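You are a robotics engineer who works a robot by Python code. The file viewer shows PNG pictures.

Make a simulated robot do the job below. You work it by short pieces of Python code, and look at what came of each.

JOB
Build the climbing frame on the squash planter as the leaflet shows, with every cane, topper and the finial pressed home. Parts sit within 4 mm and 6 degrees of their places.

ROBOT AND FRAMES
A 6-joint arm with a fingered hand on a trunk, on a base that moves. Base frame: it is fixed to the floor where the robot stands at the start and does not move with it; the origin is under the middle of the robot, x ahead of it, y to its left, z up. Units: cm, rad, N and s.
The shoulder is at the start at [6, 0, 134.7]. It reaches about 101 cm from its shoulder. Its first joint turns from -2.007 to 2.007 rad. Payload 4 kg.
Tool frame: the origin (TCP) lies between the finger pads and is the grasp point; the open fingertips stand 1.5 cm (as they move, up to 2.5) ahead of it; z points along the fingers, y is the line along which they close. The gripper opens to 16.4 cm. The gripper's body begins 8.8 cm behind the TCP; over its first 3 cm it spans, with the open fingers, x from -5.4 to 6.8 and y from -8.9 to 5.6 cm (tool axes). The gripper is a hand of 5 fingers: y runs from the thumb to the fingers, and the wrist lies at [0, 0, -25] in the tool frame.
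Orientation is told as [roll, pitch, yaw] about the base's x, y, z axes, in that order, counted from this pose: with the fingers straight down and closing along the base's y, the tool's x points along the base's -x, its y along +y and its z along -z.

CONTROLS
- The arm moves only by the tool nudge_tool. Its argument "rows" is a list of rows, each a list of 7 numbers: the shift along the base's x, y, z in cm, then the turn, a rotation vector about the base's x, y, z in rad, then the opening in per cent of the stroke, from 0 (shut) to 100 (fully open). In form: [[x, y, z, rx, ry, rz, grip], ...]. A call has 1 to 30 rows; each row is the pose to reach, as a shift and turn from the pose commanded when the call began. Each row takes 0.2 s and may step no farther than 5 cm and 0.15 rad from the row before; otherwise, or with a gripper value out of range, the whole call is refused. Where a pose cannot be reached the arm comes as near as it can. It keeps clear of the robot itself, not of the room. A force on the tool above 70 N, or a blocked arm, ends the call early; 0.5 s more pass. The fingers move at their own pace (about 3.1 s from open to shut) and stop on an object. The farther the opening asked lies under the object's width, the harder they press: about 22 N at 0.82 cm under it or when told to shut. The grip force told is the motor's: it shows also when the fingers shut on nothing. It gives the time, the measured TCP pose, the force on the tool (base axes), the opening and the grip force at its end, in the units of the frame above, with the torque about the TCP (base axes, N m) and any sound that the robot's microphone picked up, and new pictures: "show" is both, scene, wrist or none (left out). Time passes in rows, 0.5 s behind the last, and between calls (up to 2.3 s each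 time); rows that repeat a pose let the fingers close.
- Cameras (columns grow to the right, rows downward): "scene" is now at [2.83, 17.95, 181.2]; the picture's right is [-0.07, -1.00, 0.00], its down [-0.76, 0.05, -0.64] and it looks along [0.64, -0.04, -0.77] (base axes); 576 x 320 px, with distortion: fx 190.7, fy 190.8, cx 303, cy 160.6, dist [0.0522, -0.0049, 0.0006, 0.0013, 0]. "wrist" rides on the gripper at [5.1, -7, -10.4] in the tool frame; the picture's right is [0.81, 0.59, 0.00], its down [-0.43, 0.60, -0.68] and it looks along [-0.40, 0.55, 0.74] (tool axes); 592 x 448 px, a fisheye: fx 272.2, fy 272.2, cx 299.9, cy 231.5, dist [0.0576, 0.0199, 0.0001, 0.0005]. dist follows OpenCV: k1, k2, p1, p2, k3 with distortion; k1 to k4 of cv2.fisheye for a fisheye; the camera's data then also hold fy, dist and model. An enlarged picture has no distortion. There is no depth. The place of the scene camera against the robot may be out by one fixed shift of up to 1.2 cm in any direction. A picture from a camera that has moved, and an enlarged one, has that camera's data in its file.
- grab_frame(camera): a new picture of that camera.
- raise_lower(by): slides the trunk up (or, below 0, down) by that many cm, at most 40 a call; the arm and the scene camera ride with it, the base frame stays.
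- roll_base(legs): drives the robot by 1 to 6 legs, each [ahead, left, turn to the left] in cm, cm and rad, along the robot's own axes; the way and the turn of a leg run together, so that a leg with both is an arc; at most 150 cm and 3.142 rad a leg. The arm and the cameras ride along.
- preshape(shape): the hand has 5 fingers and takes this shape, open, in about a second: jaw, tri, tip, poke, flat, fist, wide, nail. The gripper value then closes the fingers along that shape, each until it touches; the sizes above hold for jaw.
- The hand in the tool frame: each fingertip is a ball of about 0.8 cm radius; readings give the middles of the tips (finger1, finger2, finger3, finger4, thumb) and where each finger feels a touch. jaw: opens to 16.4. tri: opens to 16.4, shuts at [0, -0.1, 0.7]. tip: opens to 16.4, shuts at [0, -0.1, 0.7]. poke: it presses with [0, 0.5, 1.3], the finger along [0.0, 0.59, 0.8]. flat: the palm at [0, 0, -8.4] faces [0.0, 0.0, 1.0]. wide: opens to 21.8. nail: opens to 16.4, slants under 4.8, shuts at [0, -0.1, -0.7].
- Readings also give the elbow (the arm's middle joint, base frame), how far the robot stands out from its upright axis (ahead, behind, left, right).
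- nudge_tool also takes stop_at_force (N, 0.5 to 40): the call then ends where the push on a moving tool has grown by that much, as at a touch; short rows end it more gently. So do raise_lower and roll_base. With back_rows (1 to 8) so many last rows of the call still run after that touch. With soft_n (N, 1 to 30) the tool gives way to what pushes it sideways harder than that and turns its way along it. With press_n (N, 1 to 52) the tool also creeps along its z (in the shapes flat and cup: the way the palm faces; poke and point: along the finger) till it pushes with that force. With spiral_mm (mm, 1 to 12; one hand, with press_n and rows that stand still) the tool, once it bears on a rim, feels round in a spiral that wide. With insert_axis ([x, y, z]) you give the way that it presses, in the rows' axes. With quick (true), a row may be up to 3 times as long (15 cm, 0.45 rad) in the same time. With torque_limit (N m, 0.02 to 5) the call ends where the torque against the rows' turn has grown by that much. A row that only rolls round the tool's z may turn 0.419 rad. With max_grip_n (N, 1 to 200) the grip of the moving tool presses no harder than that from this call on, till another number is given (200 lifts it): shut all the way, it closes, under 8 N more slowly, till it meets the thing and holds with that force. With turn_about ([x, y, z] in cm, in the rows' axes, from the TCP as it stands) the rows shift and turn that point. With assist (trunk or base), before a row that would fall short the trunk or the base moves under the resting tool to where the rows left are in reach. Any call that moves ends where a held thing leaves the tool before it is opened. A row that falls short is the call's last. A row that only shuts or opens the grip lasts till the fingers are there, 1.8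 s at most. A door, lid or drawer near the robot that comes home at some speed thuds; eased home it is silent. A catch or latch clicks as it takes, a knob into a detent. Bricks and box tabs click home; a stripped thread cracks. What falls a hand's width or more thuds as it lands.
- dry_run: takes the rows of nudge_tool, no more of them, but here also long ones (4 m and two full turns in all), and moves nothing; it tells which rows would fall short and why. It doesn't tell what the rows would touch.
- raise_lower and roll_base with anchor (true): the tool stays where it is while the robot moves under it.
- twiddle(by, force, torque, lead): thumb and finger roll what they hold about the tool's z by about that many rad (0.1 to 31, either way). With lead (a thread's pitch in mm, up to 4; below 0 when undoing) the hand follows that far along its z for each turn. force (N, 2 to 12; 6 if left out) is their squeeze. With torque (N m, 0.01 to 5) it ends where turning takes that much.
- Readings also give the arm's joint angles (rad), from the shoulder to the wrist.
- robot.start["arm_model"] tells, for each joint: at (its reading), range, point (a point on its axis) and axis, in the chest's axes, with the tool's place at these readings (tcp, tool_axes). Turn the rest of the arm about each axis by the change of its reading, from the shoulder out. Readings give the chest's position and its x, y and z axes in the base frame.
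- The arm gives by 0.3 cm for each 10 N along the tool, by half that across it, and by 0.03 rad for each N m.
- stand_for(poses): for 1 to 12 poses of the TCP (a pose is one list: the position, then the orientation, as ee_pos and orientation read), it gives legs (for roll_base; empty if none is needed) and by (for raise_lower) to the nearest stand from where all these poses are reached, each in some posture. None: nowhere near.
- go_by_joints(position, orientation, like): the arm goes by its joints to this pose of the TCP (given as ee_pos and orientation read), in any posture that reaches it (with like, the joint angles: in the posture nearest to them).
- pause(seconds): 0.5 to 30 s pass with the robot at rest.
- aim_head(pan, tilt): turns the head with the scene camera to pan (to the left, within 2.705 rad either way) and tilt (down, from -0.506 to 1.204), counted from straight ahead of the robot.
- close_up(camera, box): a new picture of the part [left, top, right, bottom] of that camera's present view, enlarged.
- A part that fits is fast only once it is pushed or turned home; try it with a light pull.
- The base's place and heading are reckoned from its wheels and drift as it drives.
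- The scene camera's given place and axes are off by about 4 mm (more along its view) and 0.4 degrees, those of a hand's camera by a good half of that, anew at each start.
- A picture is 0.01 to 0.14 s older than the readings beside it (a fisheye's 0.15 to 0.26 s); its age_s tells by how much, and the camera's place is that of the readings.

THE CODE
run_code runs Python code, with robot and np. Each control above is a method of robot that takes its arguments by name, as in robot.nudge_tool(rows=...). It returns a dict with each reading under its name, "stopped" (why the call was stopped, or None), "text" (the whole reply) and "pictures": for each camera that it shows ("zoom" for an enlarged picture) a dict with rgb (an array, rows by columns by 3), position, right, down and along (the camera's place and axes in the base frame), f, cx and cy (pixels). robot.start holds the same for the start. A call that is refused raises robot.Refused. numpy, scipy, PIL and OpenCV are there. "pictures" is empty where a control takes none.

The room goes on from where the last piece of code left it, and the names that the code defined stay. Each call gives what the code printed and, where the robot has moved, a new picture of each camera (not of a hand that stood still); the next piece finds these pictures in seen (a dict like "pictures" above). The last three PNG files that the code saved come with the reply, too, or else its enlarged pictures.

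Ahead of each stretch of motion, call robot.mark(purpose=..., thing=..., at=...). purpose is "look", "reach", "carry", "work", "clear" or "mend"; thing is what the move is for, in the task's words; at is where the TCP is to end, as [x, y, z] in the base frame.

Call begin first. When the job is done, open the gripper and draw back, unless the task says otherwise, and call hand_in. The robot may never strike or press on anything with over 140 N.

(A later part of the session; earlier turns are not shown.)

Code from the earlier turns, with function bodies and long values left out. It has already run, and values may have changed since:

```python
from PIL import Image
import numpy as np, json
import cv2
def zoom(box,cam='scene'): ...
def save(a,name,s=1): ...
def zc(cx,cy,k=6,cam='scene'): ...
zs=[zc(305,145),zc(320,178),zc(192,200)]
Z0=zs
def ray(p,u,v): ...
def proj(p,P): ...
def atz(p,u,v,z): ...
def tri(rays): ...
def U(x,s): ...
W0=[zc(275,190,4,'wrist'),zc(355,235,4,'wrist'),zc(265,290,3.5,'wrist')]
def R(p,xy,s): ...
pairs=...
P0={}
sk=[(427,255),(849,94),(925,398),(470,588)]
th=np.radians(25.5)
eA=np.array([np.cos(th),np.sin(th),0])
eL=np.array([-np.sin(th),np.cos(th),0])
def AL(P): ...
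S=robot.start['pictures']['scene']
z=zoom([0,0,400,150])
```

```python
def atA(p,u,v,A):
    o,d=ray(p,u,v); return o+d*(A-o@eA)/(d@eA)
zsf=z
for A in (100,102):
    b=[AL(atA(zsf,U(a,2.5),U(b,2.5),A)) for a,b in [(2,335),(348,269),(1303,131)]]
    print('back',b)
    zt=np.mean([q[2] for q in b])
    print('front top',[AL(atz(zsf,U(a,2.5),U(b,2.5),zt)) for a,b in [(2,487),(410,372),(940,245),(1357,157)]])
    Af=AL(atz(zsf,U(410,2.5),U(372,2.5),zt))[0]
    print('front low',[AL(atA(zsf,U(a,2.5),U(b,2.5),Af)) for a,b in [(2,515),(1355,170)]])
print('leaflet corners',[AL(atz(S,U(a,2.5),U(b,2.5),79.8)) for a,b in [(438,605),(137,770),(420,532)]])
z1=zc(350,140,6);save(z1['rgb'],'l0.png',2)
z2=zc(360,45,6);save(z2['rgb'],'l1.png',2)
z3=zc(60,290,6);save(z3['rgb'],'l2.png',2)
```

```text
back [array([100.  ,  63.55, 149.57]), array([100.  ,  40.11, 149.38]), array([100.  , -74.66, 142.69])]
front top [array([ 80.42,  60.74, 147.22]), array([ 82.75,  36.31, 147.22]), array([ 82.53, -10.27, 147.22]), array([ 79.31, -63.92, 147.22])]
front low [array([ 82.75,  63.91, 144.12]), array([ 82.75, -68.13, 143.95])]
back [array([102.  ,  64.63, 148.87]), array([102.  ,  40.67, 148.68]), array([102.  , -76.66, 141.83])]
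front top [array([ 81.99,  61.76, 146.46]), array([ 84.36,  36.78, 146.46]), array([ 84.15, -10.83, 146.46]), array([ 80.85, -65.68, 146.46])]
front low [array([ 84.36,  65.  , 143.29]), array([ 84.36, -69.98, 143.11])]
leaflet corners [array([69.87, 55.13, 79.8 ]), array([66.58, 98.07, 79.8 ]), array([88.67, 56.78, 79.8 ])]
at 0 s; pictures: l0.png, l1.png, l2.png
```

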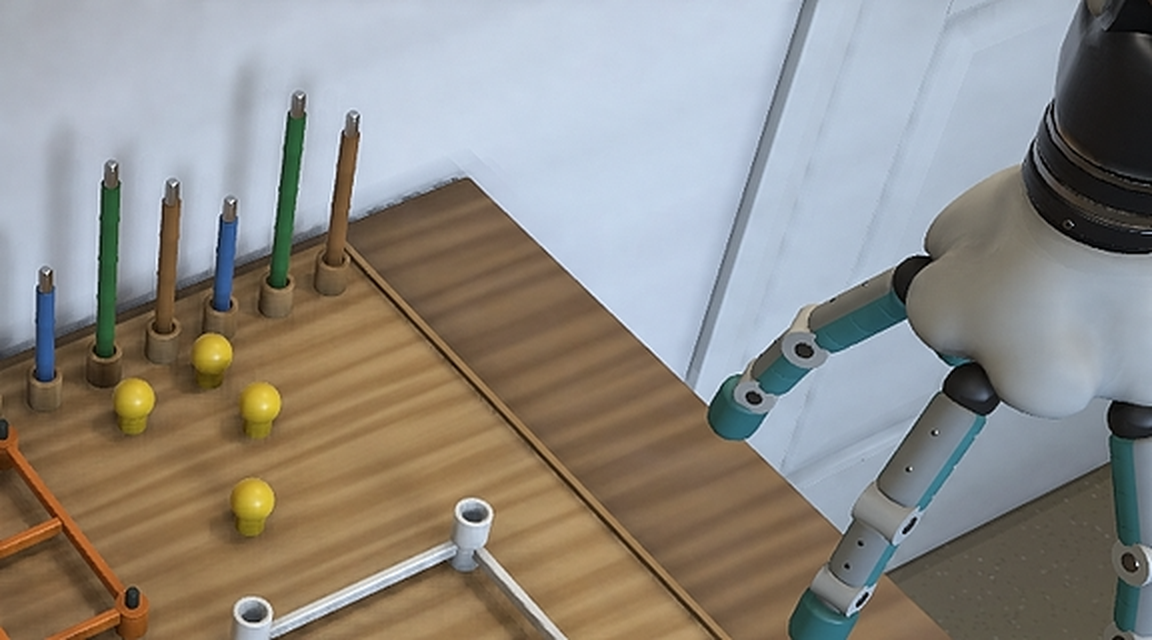

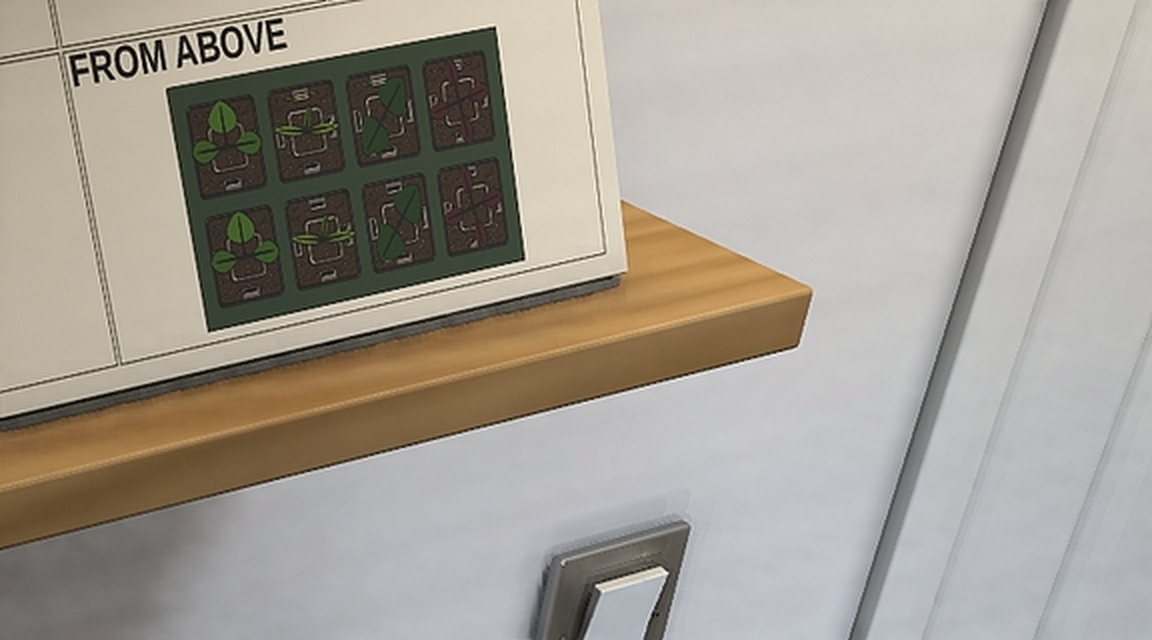

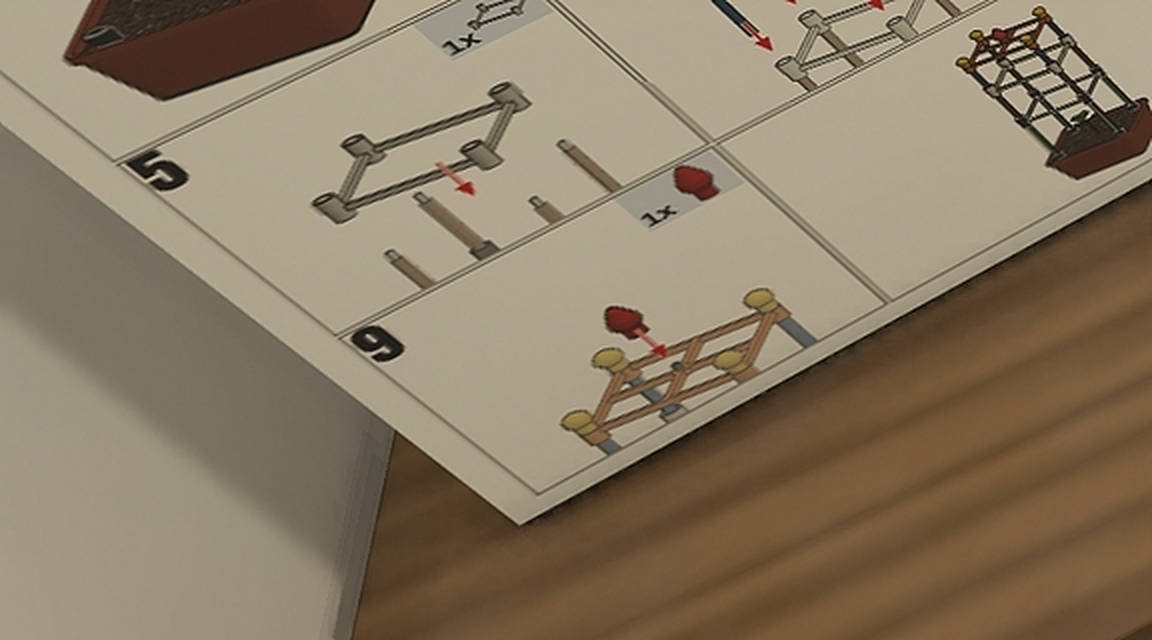

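```python
from scipy.spatial.transform import Rotation as Rot
from scipy.optimize import least_squares
AM=robot.start['arm_model']
def fk(q,pts=False):
    Rm=np.eye(3);t=np.zeros(3);out=[]
    for i in range(7):
        ax=np.array(AM['axis'][i]);p=np.array(AM['point'][i])
        out.append(Rm@p+t)
        if np.linalg.norm(ax)<.5: continue
        Ri=Rot.from_rotvec(ax/np.linalg.norm(ax)*(q[i]-AM['at'][i])).as_matrix()
        t=Rm@(p-Ri@p)+t;Rm=Rm@Ri
    P=Rm@np.array(AM['tcp'])+t;T=Rm@np.array(AM['tool_axes']).T
    return (P,T,out) if pts else (P,T)
pt=np.array(AM['point']);print(np.linalg.norm(pt[3]-pt[1]),np.linalg.norm(pt[5]-pt[3]))
Wp=robot.start['pictures']['wrist']
print('front edge wrist',[AL(atz(W0[0],U(a,2),U(b,2),79.7)) for a,b in [(570,3),(1180,360)]],[AL(atz(W0[1],U(a,2),U(b,2),79.7)) for a,b in [(610,3),(1130,315)]])
print('front edge scene',[AL(atz(Z0[1],U(a,2.5),U(b,2.5),79.7)) for a,b in [(740,780),(1435,415)]])
print('tray edge',[AL(atz(Z0[1],U(a,2.5),U(b,2.5),80.5)) for a,b in [(470,795),(1420,300)]],[AL(atz(W0[0],U(a,2),U(b,2),80.5)) for a,b in [(170,3),(1180,540)]])
z=zoom([230,170,400,320]);save(z['rgb'],'l0.png',2)
z=zoom([330,0,592,170],'wrist');save(z['rgb'],'l1.png',1.5)
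z=zoom([340,100,440,185]);save(z['rgb'],'l2.png',2);ZH0=z
```

```text
35.49108056963045 40.61480148911232
front edge wrist [array([ 51.34, -47.73,  79.7 ]), array([ 51.88, -30.95,  79.7 ])] [array([ 50.97, -28.93,  79.7 ]), array([ 51.63, -10.21,  79.7 ])]
front edge scene [array([ 50.9 , -20.17,  79.7 ]), array([ 50.69, -55.4 ,  79.7 ])]
tray edge [array([ 55.16, -10.51,  80.5 ]), array([ 55.34, -58.41,  80.5 ])] [array([ 55.2 , -55.37,  80.5 ]), array([ 55.75, -28.31,  80.5 ])]
at 0 s; pictures: l0.png, l1.png, l2.png
```

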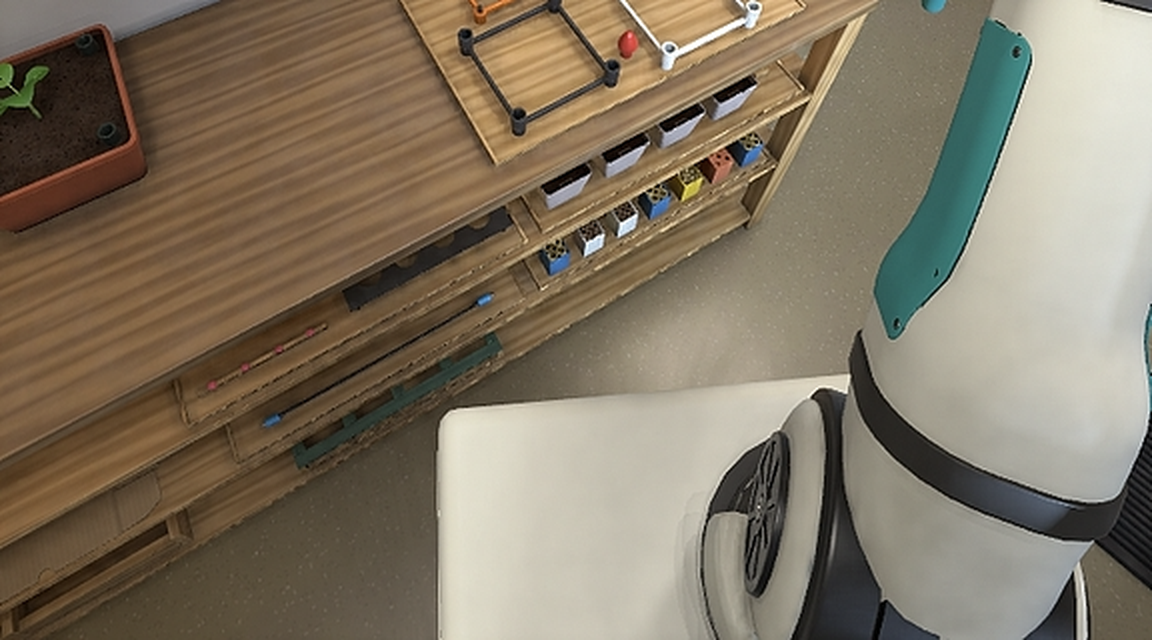

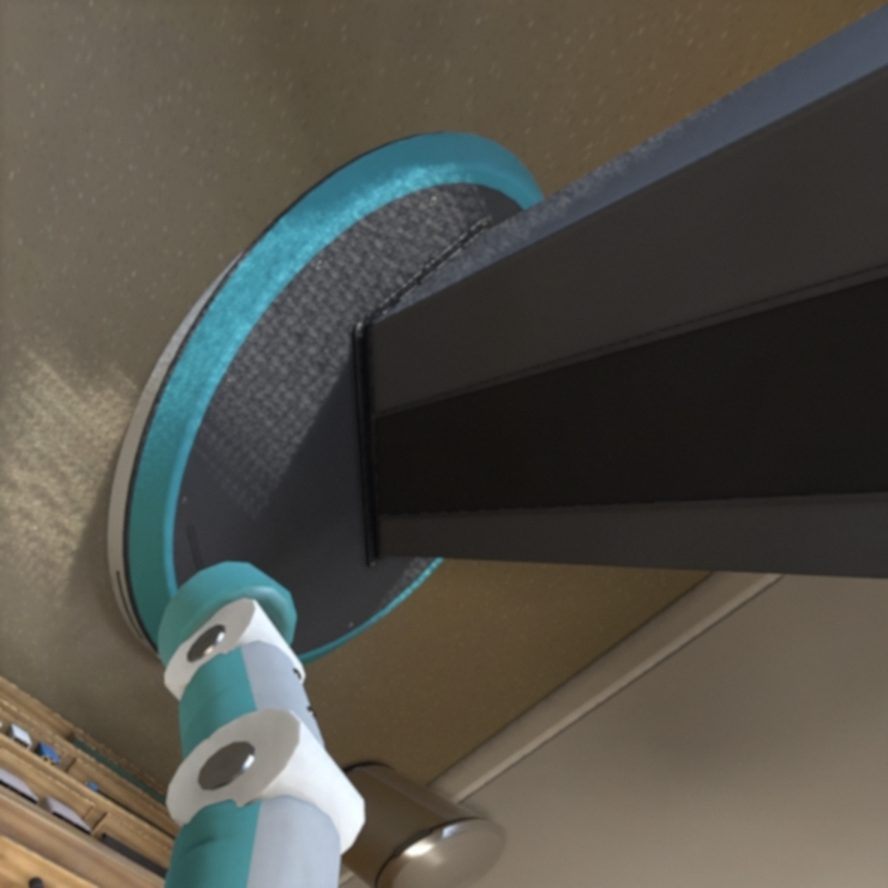

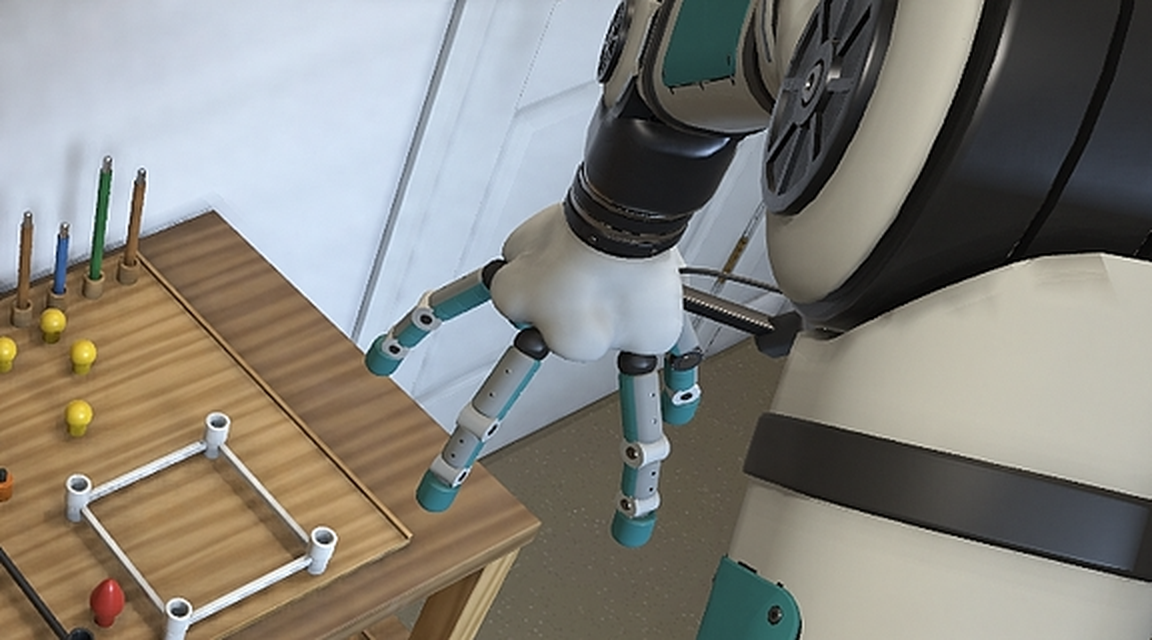

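```python
zb=zoom([230,170,400,320])
print('leg foot',AL(atz(zb,U(750,2),U(228,2),0)), 'low shelf',[AL(atz(zb,U(a,2),U(b,2),z)) for a,b,z in [(600,310,0),(600,310,5),(100,610,0),(100,610,5)]])
R0=np.array([[-1,0,0],[0,1,0],[0,0,-1.]])
def Tof(ori): return Rot.from_euler('xyz',ori).as_matrix()@R0
def oriof(T): return Rot.from_matrix(T@R0.T).as_euler('xyz')
def ring3(P,T,z,r,n=40):
    a=np.linspace(0,2*np.pi,n);return P+(T@np.stack([r*np.cos(a),r*np.sin(a),z+0*a])).T
def draw(p,lines=[],pts=[],s=2,name='l0.png',crop=None):
    im=np.array(Image.fromarray(p['rgb']).resize((int(p['rgb'].shape[1]*s),int(p['rgb'].shape[0]*s)),Image.LANCZOS))
    cols=[(255,0,0),(0,255,0),(0,120,255),(255,0,255),(255,255,0),(0,255,255)]
    for i,l in enumerate(lines):
        uv=(np.atleast_2d(proj(p,l))+.5)*s-.5
        cv2.polylines(im,[np.round(np.clip(uv,-1e5,1e5)*16).astype(np.int32)],False,cols[i%6],1,cv2.LINE_AA,4)
    for i,q in enumerate(pts):
        uv=(proj(p,q)+.5)*s-.5
        if np.abs(uv).max()<1e5: cv2.drawMarker(im,(int(round(uv[0])),int(round(uv[1]))),cols[i%6],cv2.MARKER_CROSS,12,1)
    if crop: im=im[crop[1]:crop[3],crop[0]:crop[2]]
    Image.fromarray(im).save(name)
zh=zc(388,130,4.5)
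Pt=np.array(robot.start['ee_pos']);Tt=Tof(robot.start['orientation'])
draw(zh,[ring3(Pt,Tt,z,r) for z,r in [(-10.5,5.4),(-14,3),(-17,3),(-20,3.5),(-25,4.5)]],[Pt+Tt@np.array(f) for f in robot.start['fingertips']]+[Pt+Tt@np.array([5.1,-7,-10.4])],2.5)
def BW(A,L,z=0): return A*eA+L*eL+np.array([0,0,z])
def Tool(phi,az,roll):
    # phi: pitch below level; az: heading of the fingers from the wall normal (left +); roll: angle in the tool xy plane that points up
    phi,az,roll=np.radians([phi,az,roll])
    h=np.cos(az)*eA+np.sin(az)*eL
    z=np.cos(phi)*h-np.sin(phi)*np.array([0,0,1.]);up=np.sin(phi)*h+np.cos(phi)*np.array([0,0,1.])
    s=np.cross(z,up)
    x=np.cos(roll)*up-np.sin(roll)*s;y=np.sin(roll)*up+np.cos(roll)*s
    return np.stack([x,y,z],1)
rng=np.array(AM['range']);idx=[0,1,3,4,5,6]
def ik(P,T,base,q0=None):
    # base: x,y,heading,chest z
    Rb=Rot.from_euler('z',base[2]).as_matrix();Pc=Rb.T@(P-np.array([base[0],base[1],base[3]]));Tc=Rb.T@T
    def f(v):
        q=np.zeros(7);q[idx]=v;p,t=fk(q)
        return np.r_[p-Pc,20*Rot.from_matrix(t@Tc.T).as_rotvec()]
    sols=[]
    inits=[q0] if q0 is not None else [[-np.arctan2(Pc[1],Pc[0]-5.8),.8,1.3,a,b,c] for a,b in[(0,-.5),(0,.5),(1.2,.6),(-1.2,.6),(1.2,-.6),(-1.2,-.6)] for c in(-2,0,2)]
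    for v0 in inits:
        r=least_squares(f,np.clip(v0,rng[idx,0]+1e-3,rng[idx,1]-1e-3),bounds=(rng[idx,0],rng[idx,1]))
        if (r.cost<1e-3 or q0 is not None) and not any(np.abs(r.x-s).max()<.05 for s in sols): sols.append(r.x)
    return (sols[0],np.sqrt(2*r.cost)) if q0 is not None else sols
b=BW(17,-3);base=[b[0],b[1],th+np.radians(20),125]
for name,A,L,z,phi,az in [('c1',95,-9.5,96,22,0),('c12',95,-55.8,93,22,-15),('FL green',93.4,49.3,103,22,20),('FL top',93.4,49.3,135,20,10),('NR top',78.5,34.5,135,20,10),('blackbar',58.4,-18.5,82,50,0),('finial',61.5,-30,84,25,-30)]:
    for roll in (54,198):
        print(name,roll,ik(BW(A,L,z),Tool(phi,az,roll),base))
```

```text
leg foot [ 50.52 -64.94   0.  ] low shelf [array([ 52.07, -26.5 ,   0.  ]), array([ 50.92, -25.35,   5.  ]), array([52.36, 74.44,  0.  ]), array([51.2, 72.8,  5. ])]
c1 54 [array([ 0.52,  0.98,  1.78, -0.22, -0.81,  0.71])]
c1 198 [array([ 0.52,  0.98,  1.78, -0.22, -0.81, -1.8 ])]
c12 54 [array([ 1.12,  1.5 ,  0.73,  1.97,  0.51, -1.6 ]), array([ 1.12,  1.5 ,  0.73, -1.17, -0.51,  1.54])]
c12 198 [array([ 1.12,  1.5 ,  0.73, -1.17, -0.51, -0.98]), array([1.12, 1.5 , 0.73, 1.97, 0.51, 2.17])]
FL green 54 [array([-0.36,  1.1 ,  1.24,  0.78, -0.49,  0.05])]
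FL green 198 [array([-0.36,  1.1 ,  1.24,  0.78, -0.49, -2.46]), array([-0.36,  1.1 ,  1.24, -2.36,  0.49,  0.68])]
FL top 54 [array([-0.42,  0.72,  1.08,  1.86, -0.58, -1.06]), array([-0.42,  0.72,  1.08, -1.28,  0.58,  2.08])]
FL top 198 [array([-0.42,  0.72,  1.08, -1.28,  0.58, -0.43]), array([-0.42,  0.72,  1.08,  1.86, -0.58,  2.71])]
NR top 54 [array([-0.41,  0.12,  1.95,  1.43, -0.55, -0.55]), array([-0.41,  0.13,  1.95, -1.72,  0.55,  2.59])]
NR top 198 [array([-0.41,  0.12,  1.95, -1.72,  0.55,  0.08])]
blackbar 54 [array([ 1.07,  0.98,  2.38, -0.59, -0.87,  0.44]), array([ 1.07,  0.98,  2.38,  2.55,  0.87, -2.7 ])]
blackbar 198 [array([ 1.07,  0.98,  2.38, -0.59, -0.87, -2.07]), array([1.07, 0.98, 2.38, 2.55, 0.87, 1.07])]
finial 54 []
finial 198 []
at 0 s; pictures: l0.png
```

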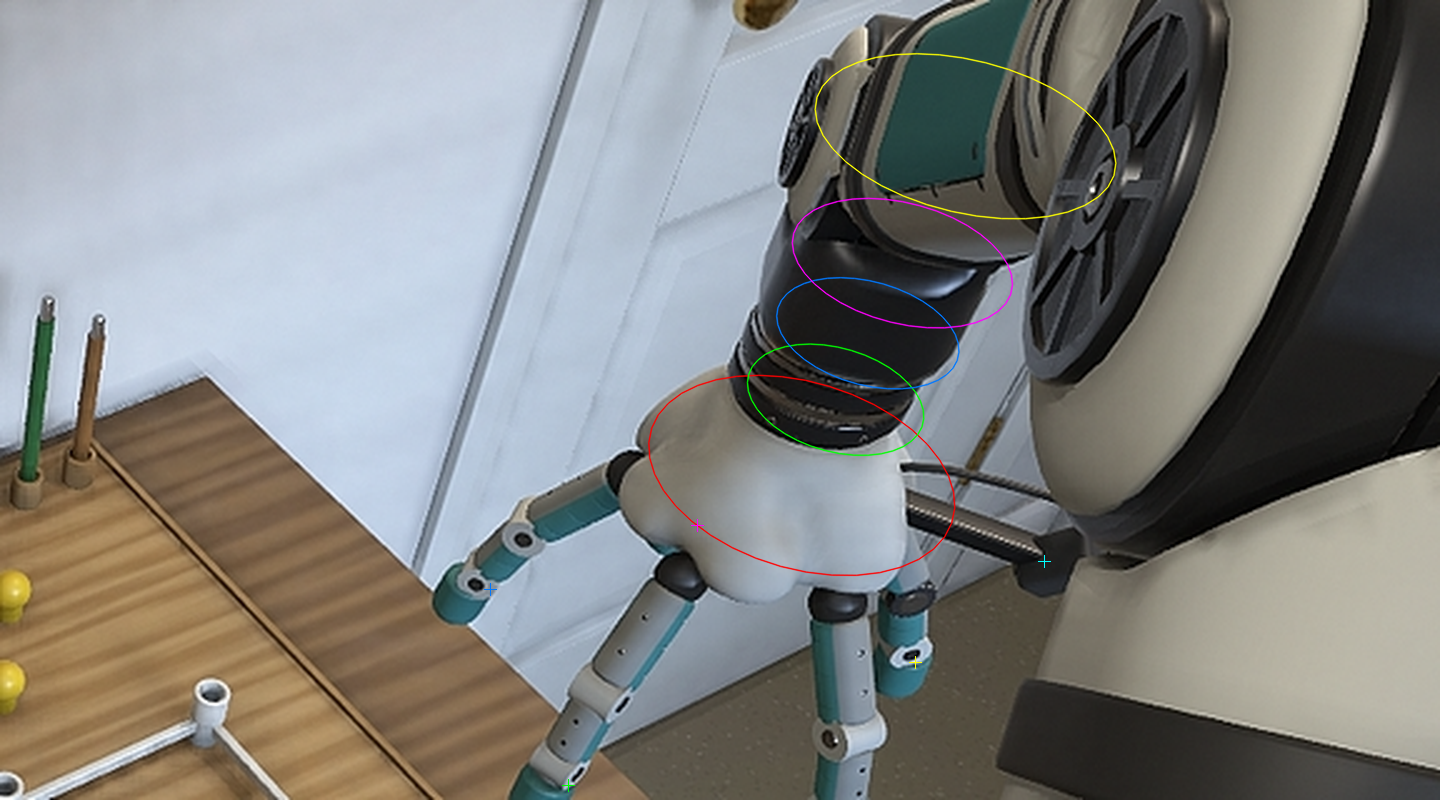

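```python
robot.mark(purpose='reach',thing='green cane',at=[70,5,106])
r=robot.raise_lower(by=-10);print(r['text'])
d=BW(17,-7)[:2]-np.array(r['robot x, y, heading'][:2]);tn=0.445
v=(tn/2)/np.sin(tn/2)*(Rot.from_euler('z',-tn/2).as_matrix()[:2,:2]@d)
r=robot.roll_base(legs=[[float(v[0]),float(v[1]),tn]]);print(r['text']);last=r
print(AL(np.array(r['robot x, y, heading'])))
```

```text
t: 1.8
ee_pos: [58.83, -23.38, 106.25]
orientation: [-0.001, 0.002, 0.0]
contact_force: [-0.1, 0.1, 0.7]
ft_torque: [0.01, 0.04, -0.01]
grip_width: 16.39
gripper_force: 0.1
shape: jaw
fingertips: [[8.54, -2.78, 0.72], [5.37, 7.2, 0.72], [-5.33, 7.29, 0.67], [-8.52, -2.81, 0.71], [-0.03, -9.01, 0.73]]
joint angles: [0.419, 0.585, 0.0, 1.613, 0.0, 0.942, -1.988]
elbow: [26.7, -8.99, 152.16]
trunk travel left (down, up): [-77.5, 21.5]
robot x, y, heading: [0.04, 0.09, 0.0]
stands out: [68.6, 30.8, 30.8, 33.3]
chest position: [0.26, -0.05, 124.7]
chest axes: [[1.0, 0.0, -0.0016], [0.0, 1.0, 0.0], [0.0016, 0.0, 1.0]]
head pan, tilt: [-0.07, 0.871]
t: 3.9
ee_pos: [81.65, 4.94, 106.22]
orientation: [-0.002, 0.001, 0.448]
contact_force: [0.1, -0.1, -0.1]
ft_torque: [0.02, 0.0, 0.01]
grip_width: 16.39
gripper_force: 0.1
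shape: jaw
fingertips: [[8.54, -2.78, 0.72], [5.37, 7.2, 0.72], [-5.33, 7.29, 0.67], [-8.52, -2.81, 0.71], [-0.03, -9.01, 0.73]]
joint angles: [0.417, 0.586, 0.0, 1.613, 0.0, 0.942, -1.988]
elbow: [46.26, 4.12, 151.81]
trunk travel left (down, up): [-77.5, 21.5]
robot x, y, heading: [18.09, 0.7, 0.445]
stands out: [68.6, 33.8, 30.8, 33.3]
chest position: [18.36, 0.74, 124.66]
chest axes: [[0.9017, 0.4324, -0.0019], [-0.4324, 0.9017, 0.0], [0.0017, 0.0008, 1.0]]
head pan, tilt: [-0.07, 0.871]
[16.63 -7.16  0.45]
at 4 s; pictures: scene, wrist
```

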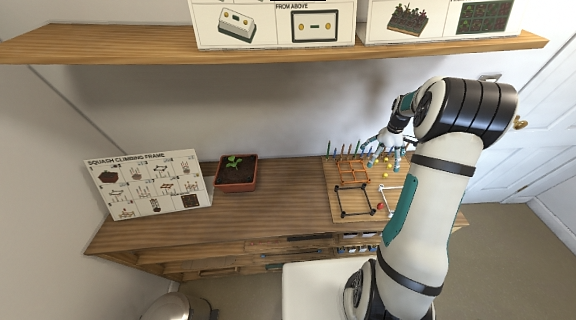

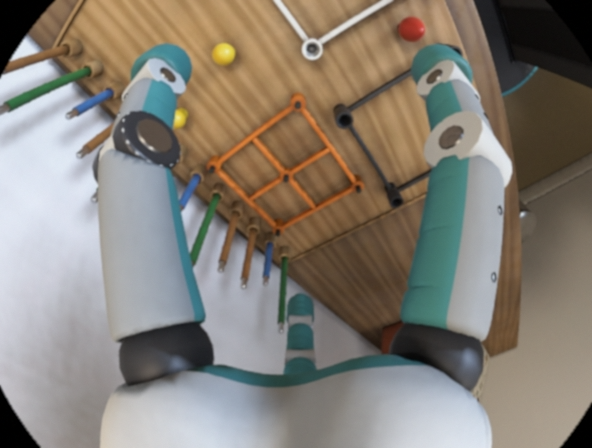

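```python
S1=seen['scene'];Wr1=seen['wrist'];st1=last
Z1=[zc(368,160),zc(368,200),zc(236,173)]
for i,z in enumerate(Z1): save(z['rgb'],f'l{i}.png',2.5)
print(S1['position'],S1['along'],AL(S1['position']))
```

```text
[ 13.08  18.14 171.22] [ 0.6   0.24 -0.77] [ 19.62  10.74 171.22]
at 4 s; pictures: l0.png, l1.png, l2.png
```

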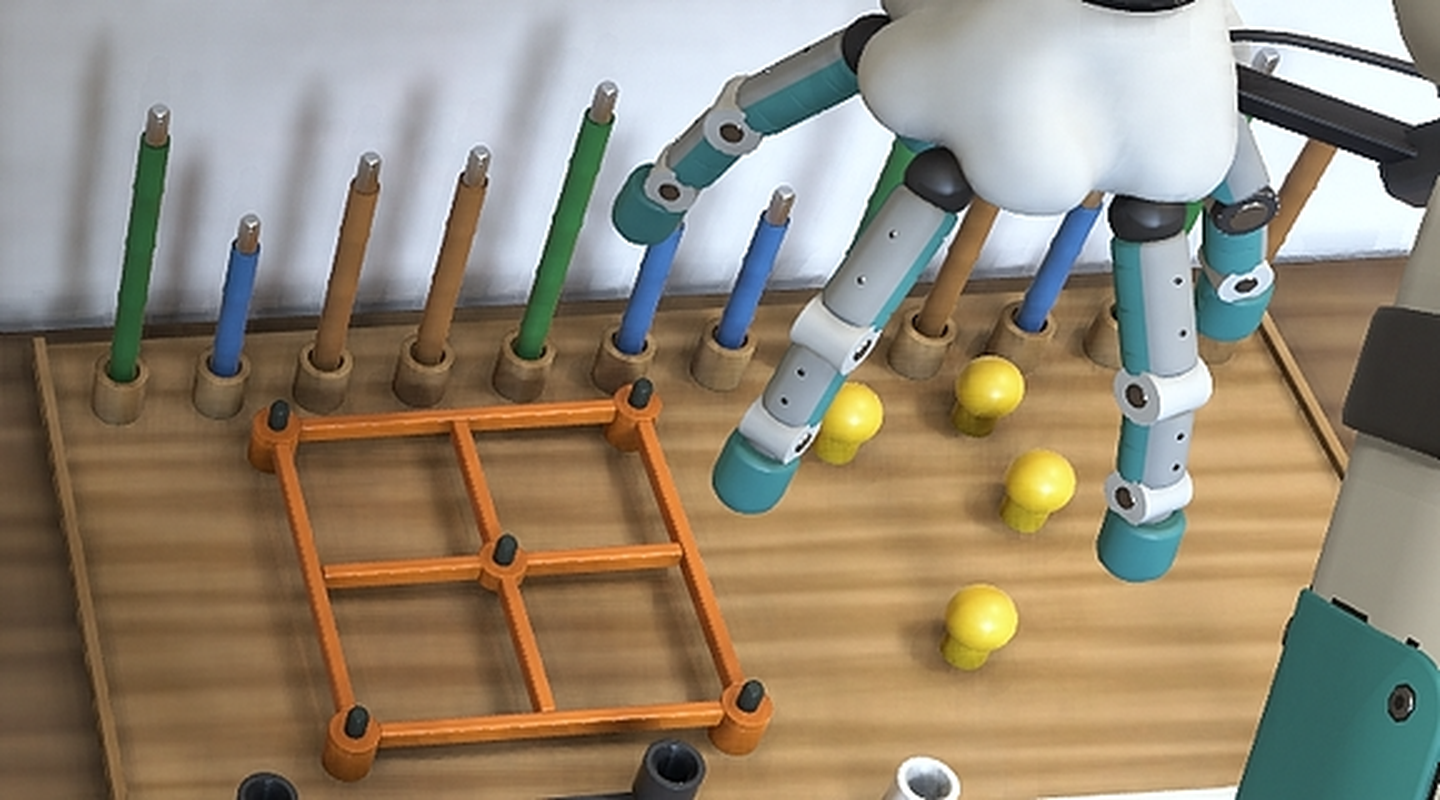

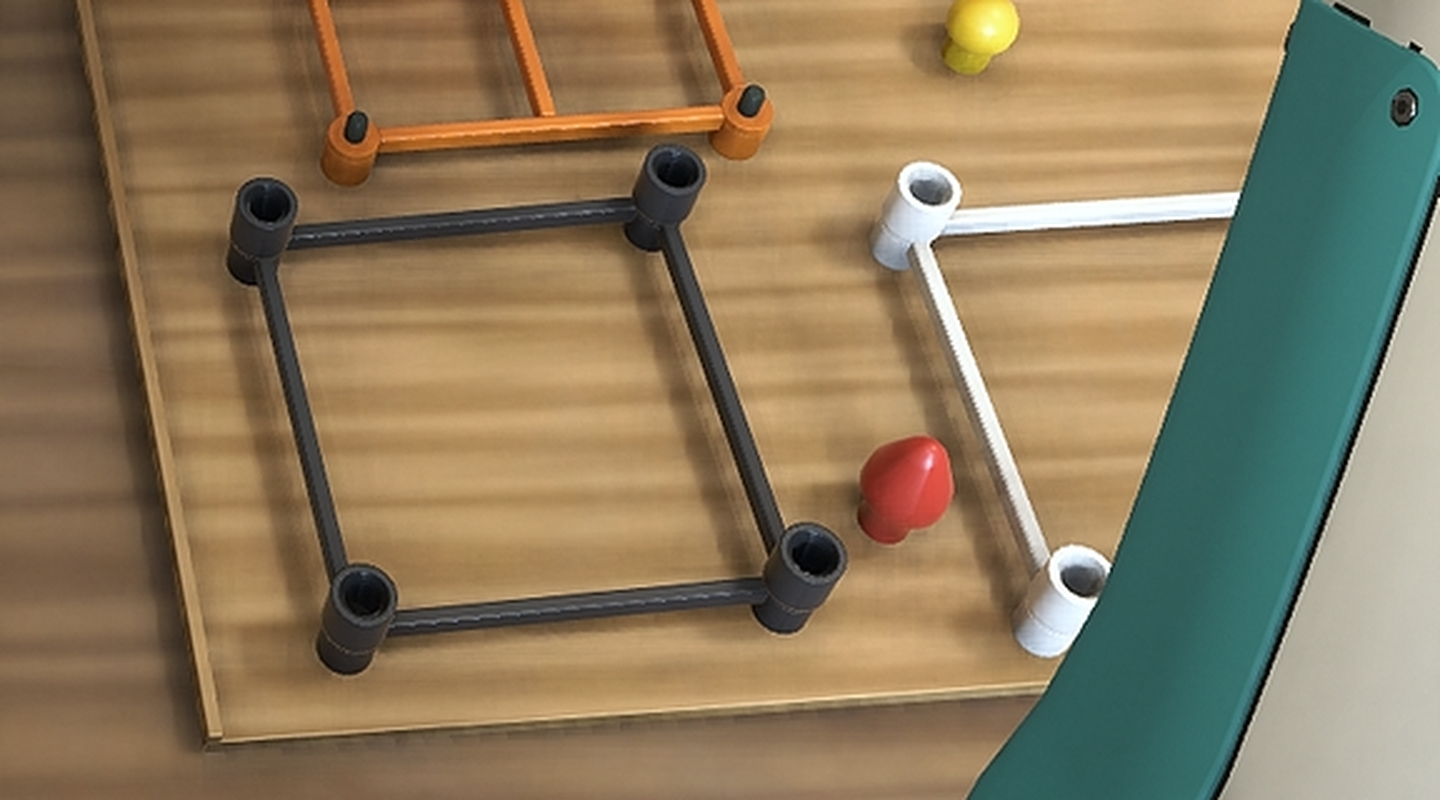

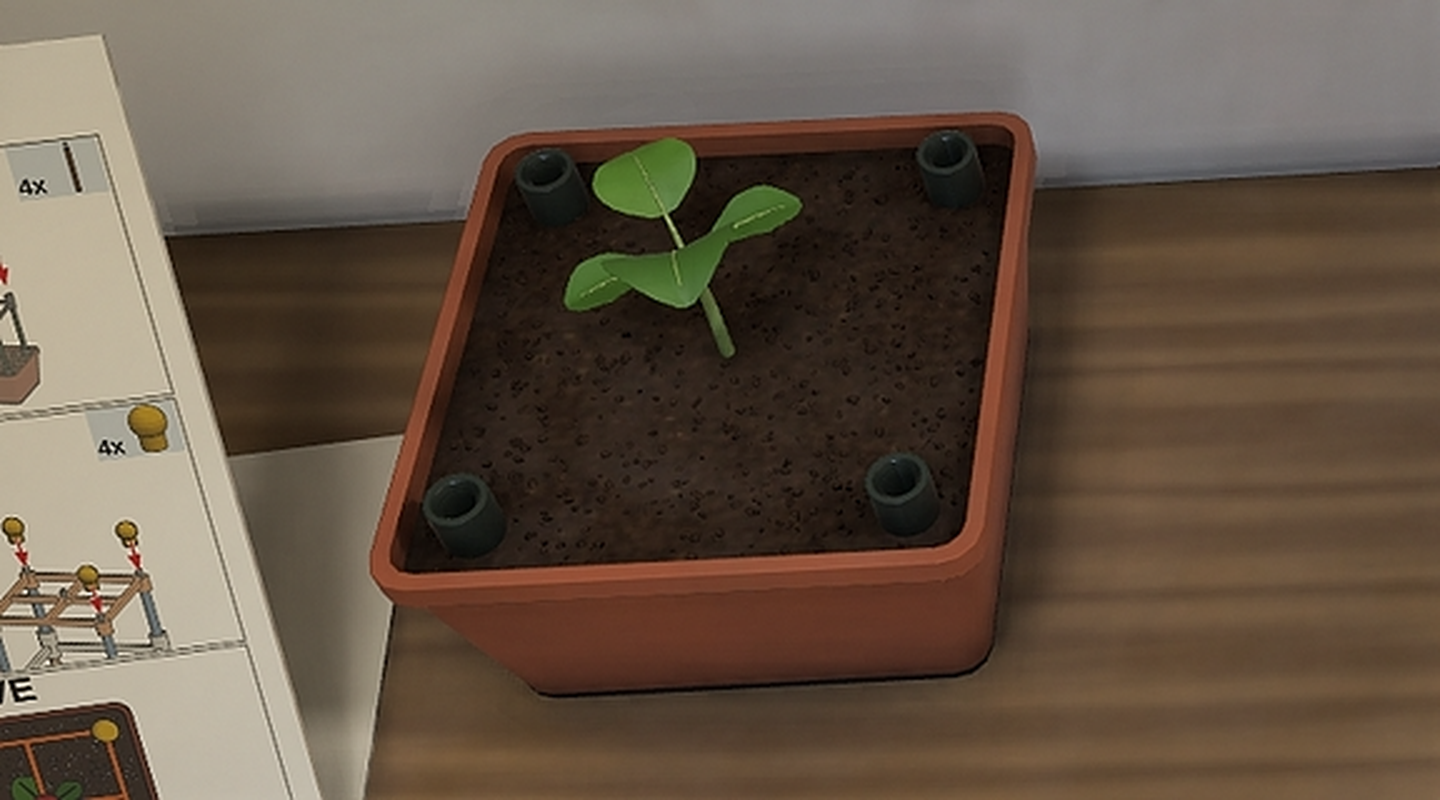

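```python
W1=[zoom([185,175,335,335],'wrist'),zoom([200,15,425,215],'wrist'),zoom([0,20,200,200],'wrist')]
for i,z in enumerate(W1): save(z['rgb'],f'l{i}.png',2)
```

```text
at 4 s; pictures: l0.png, l1.png, l2.png
```

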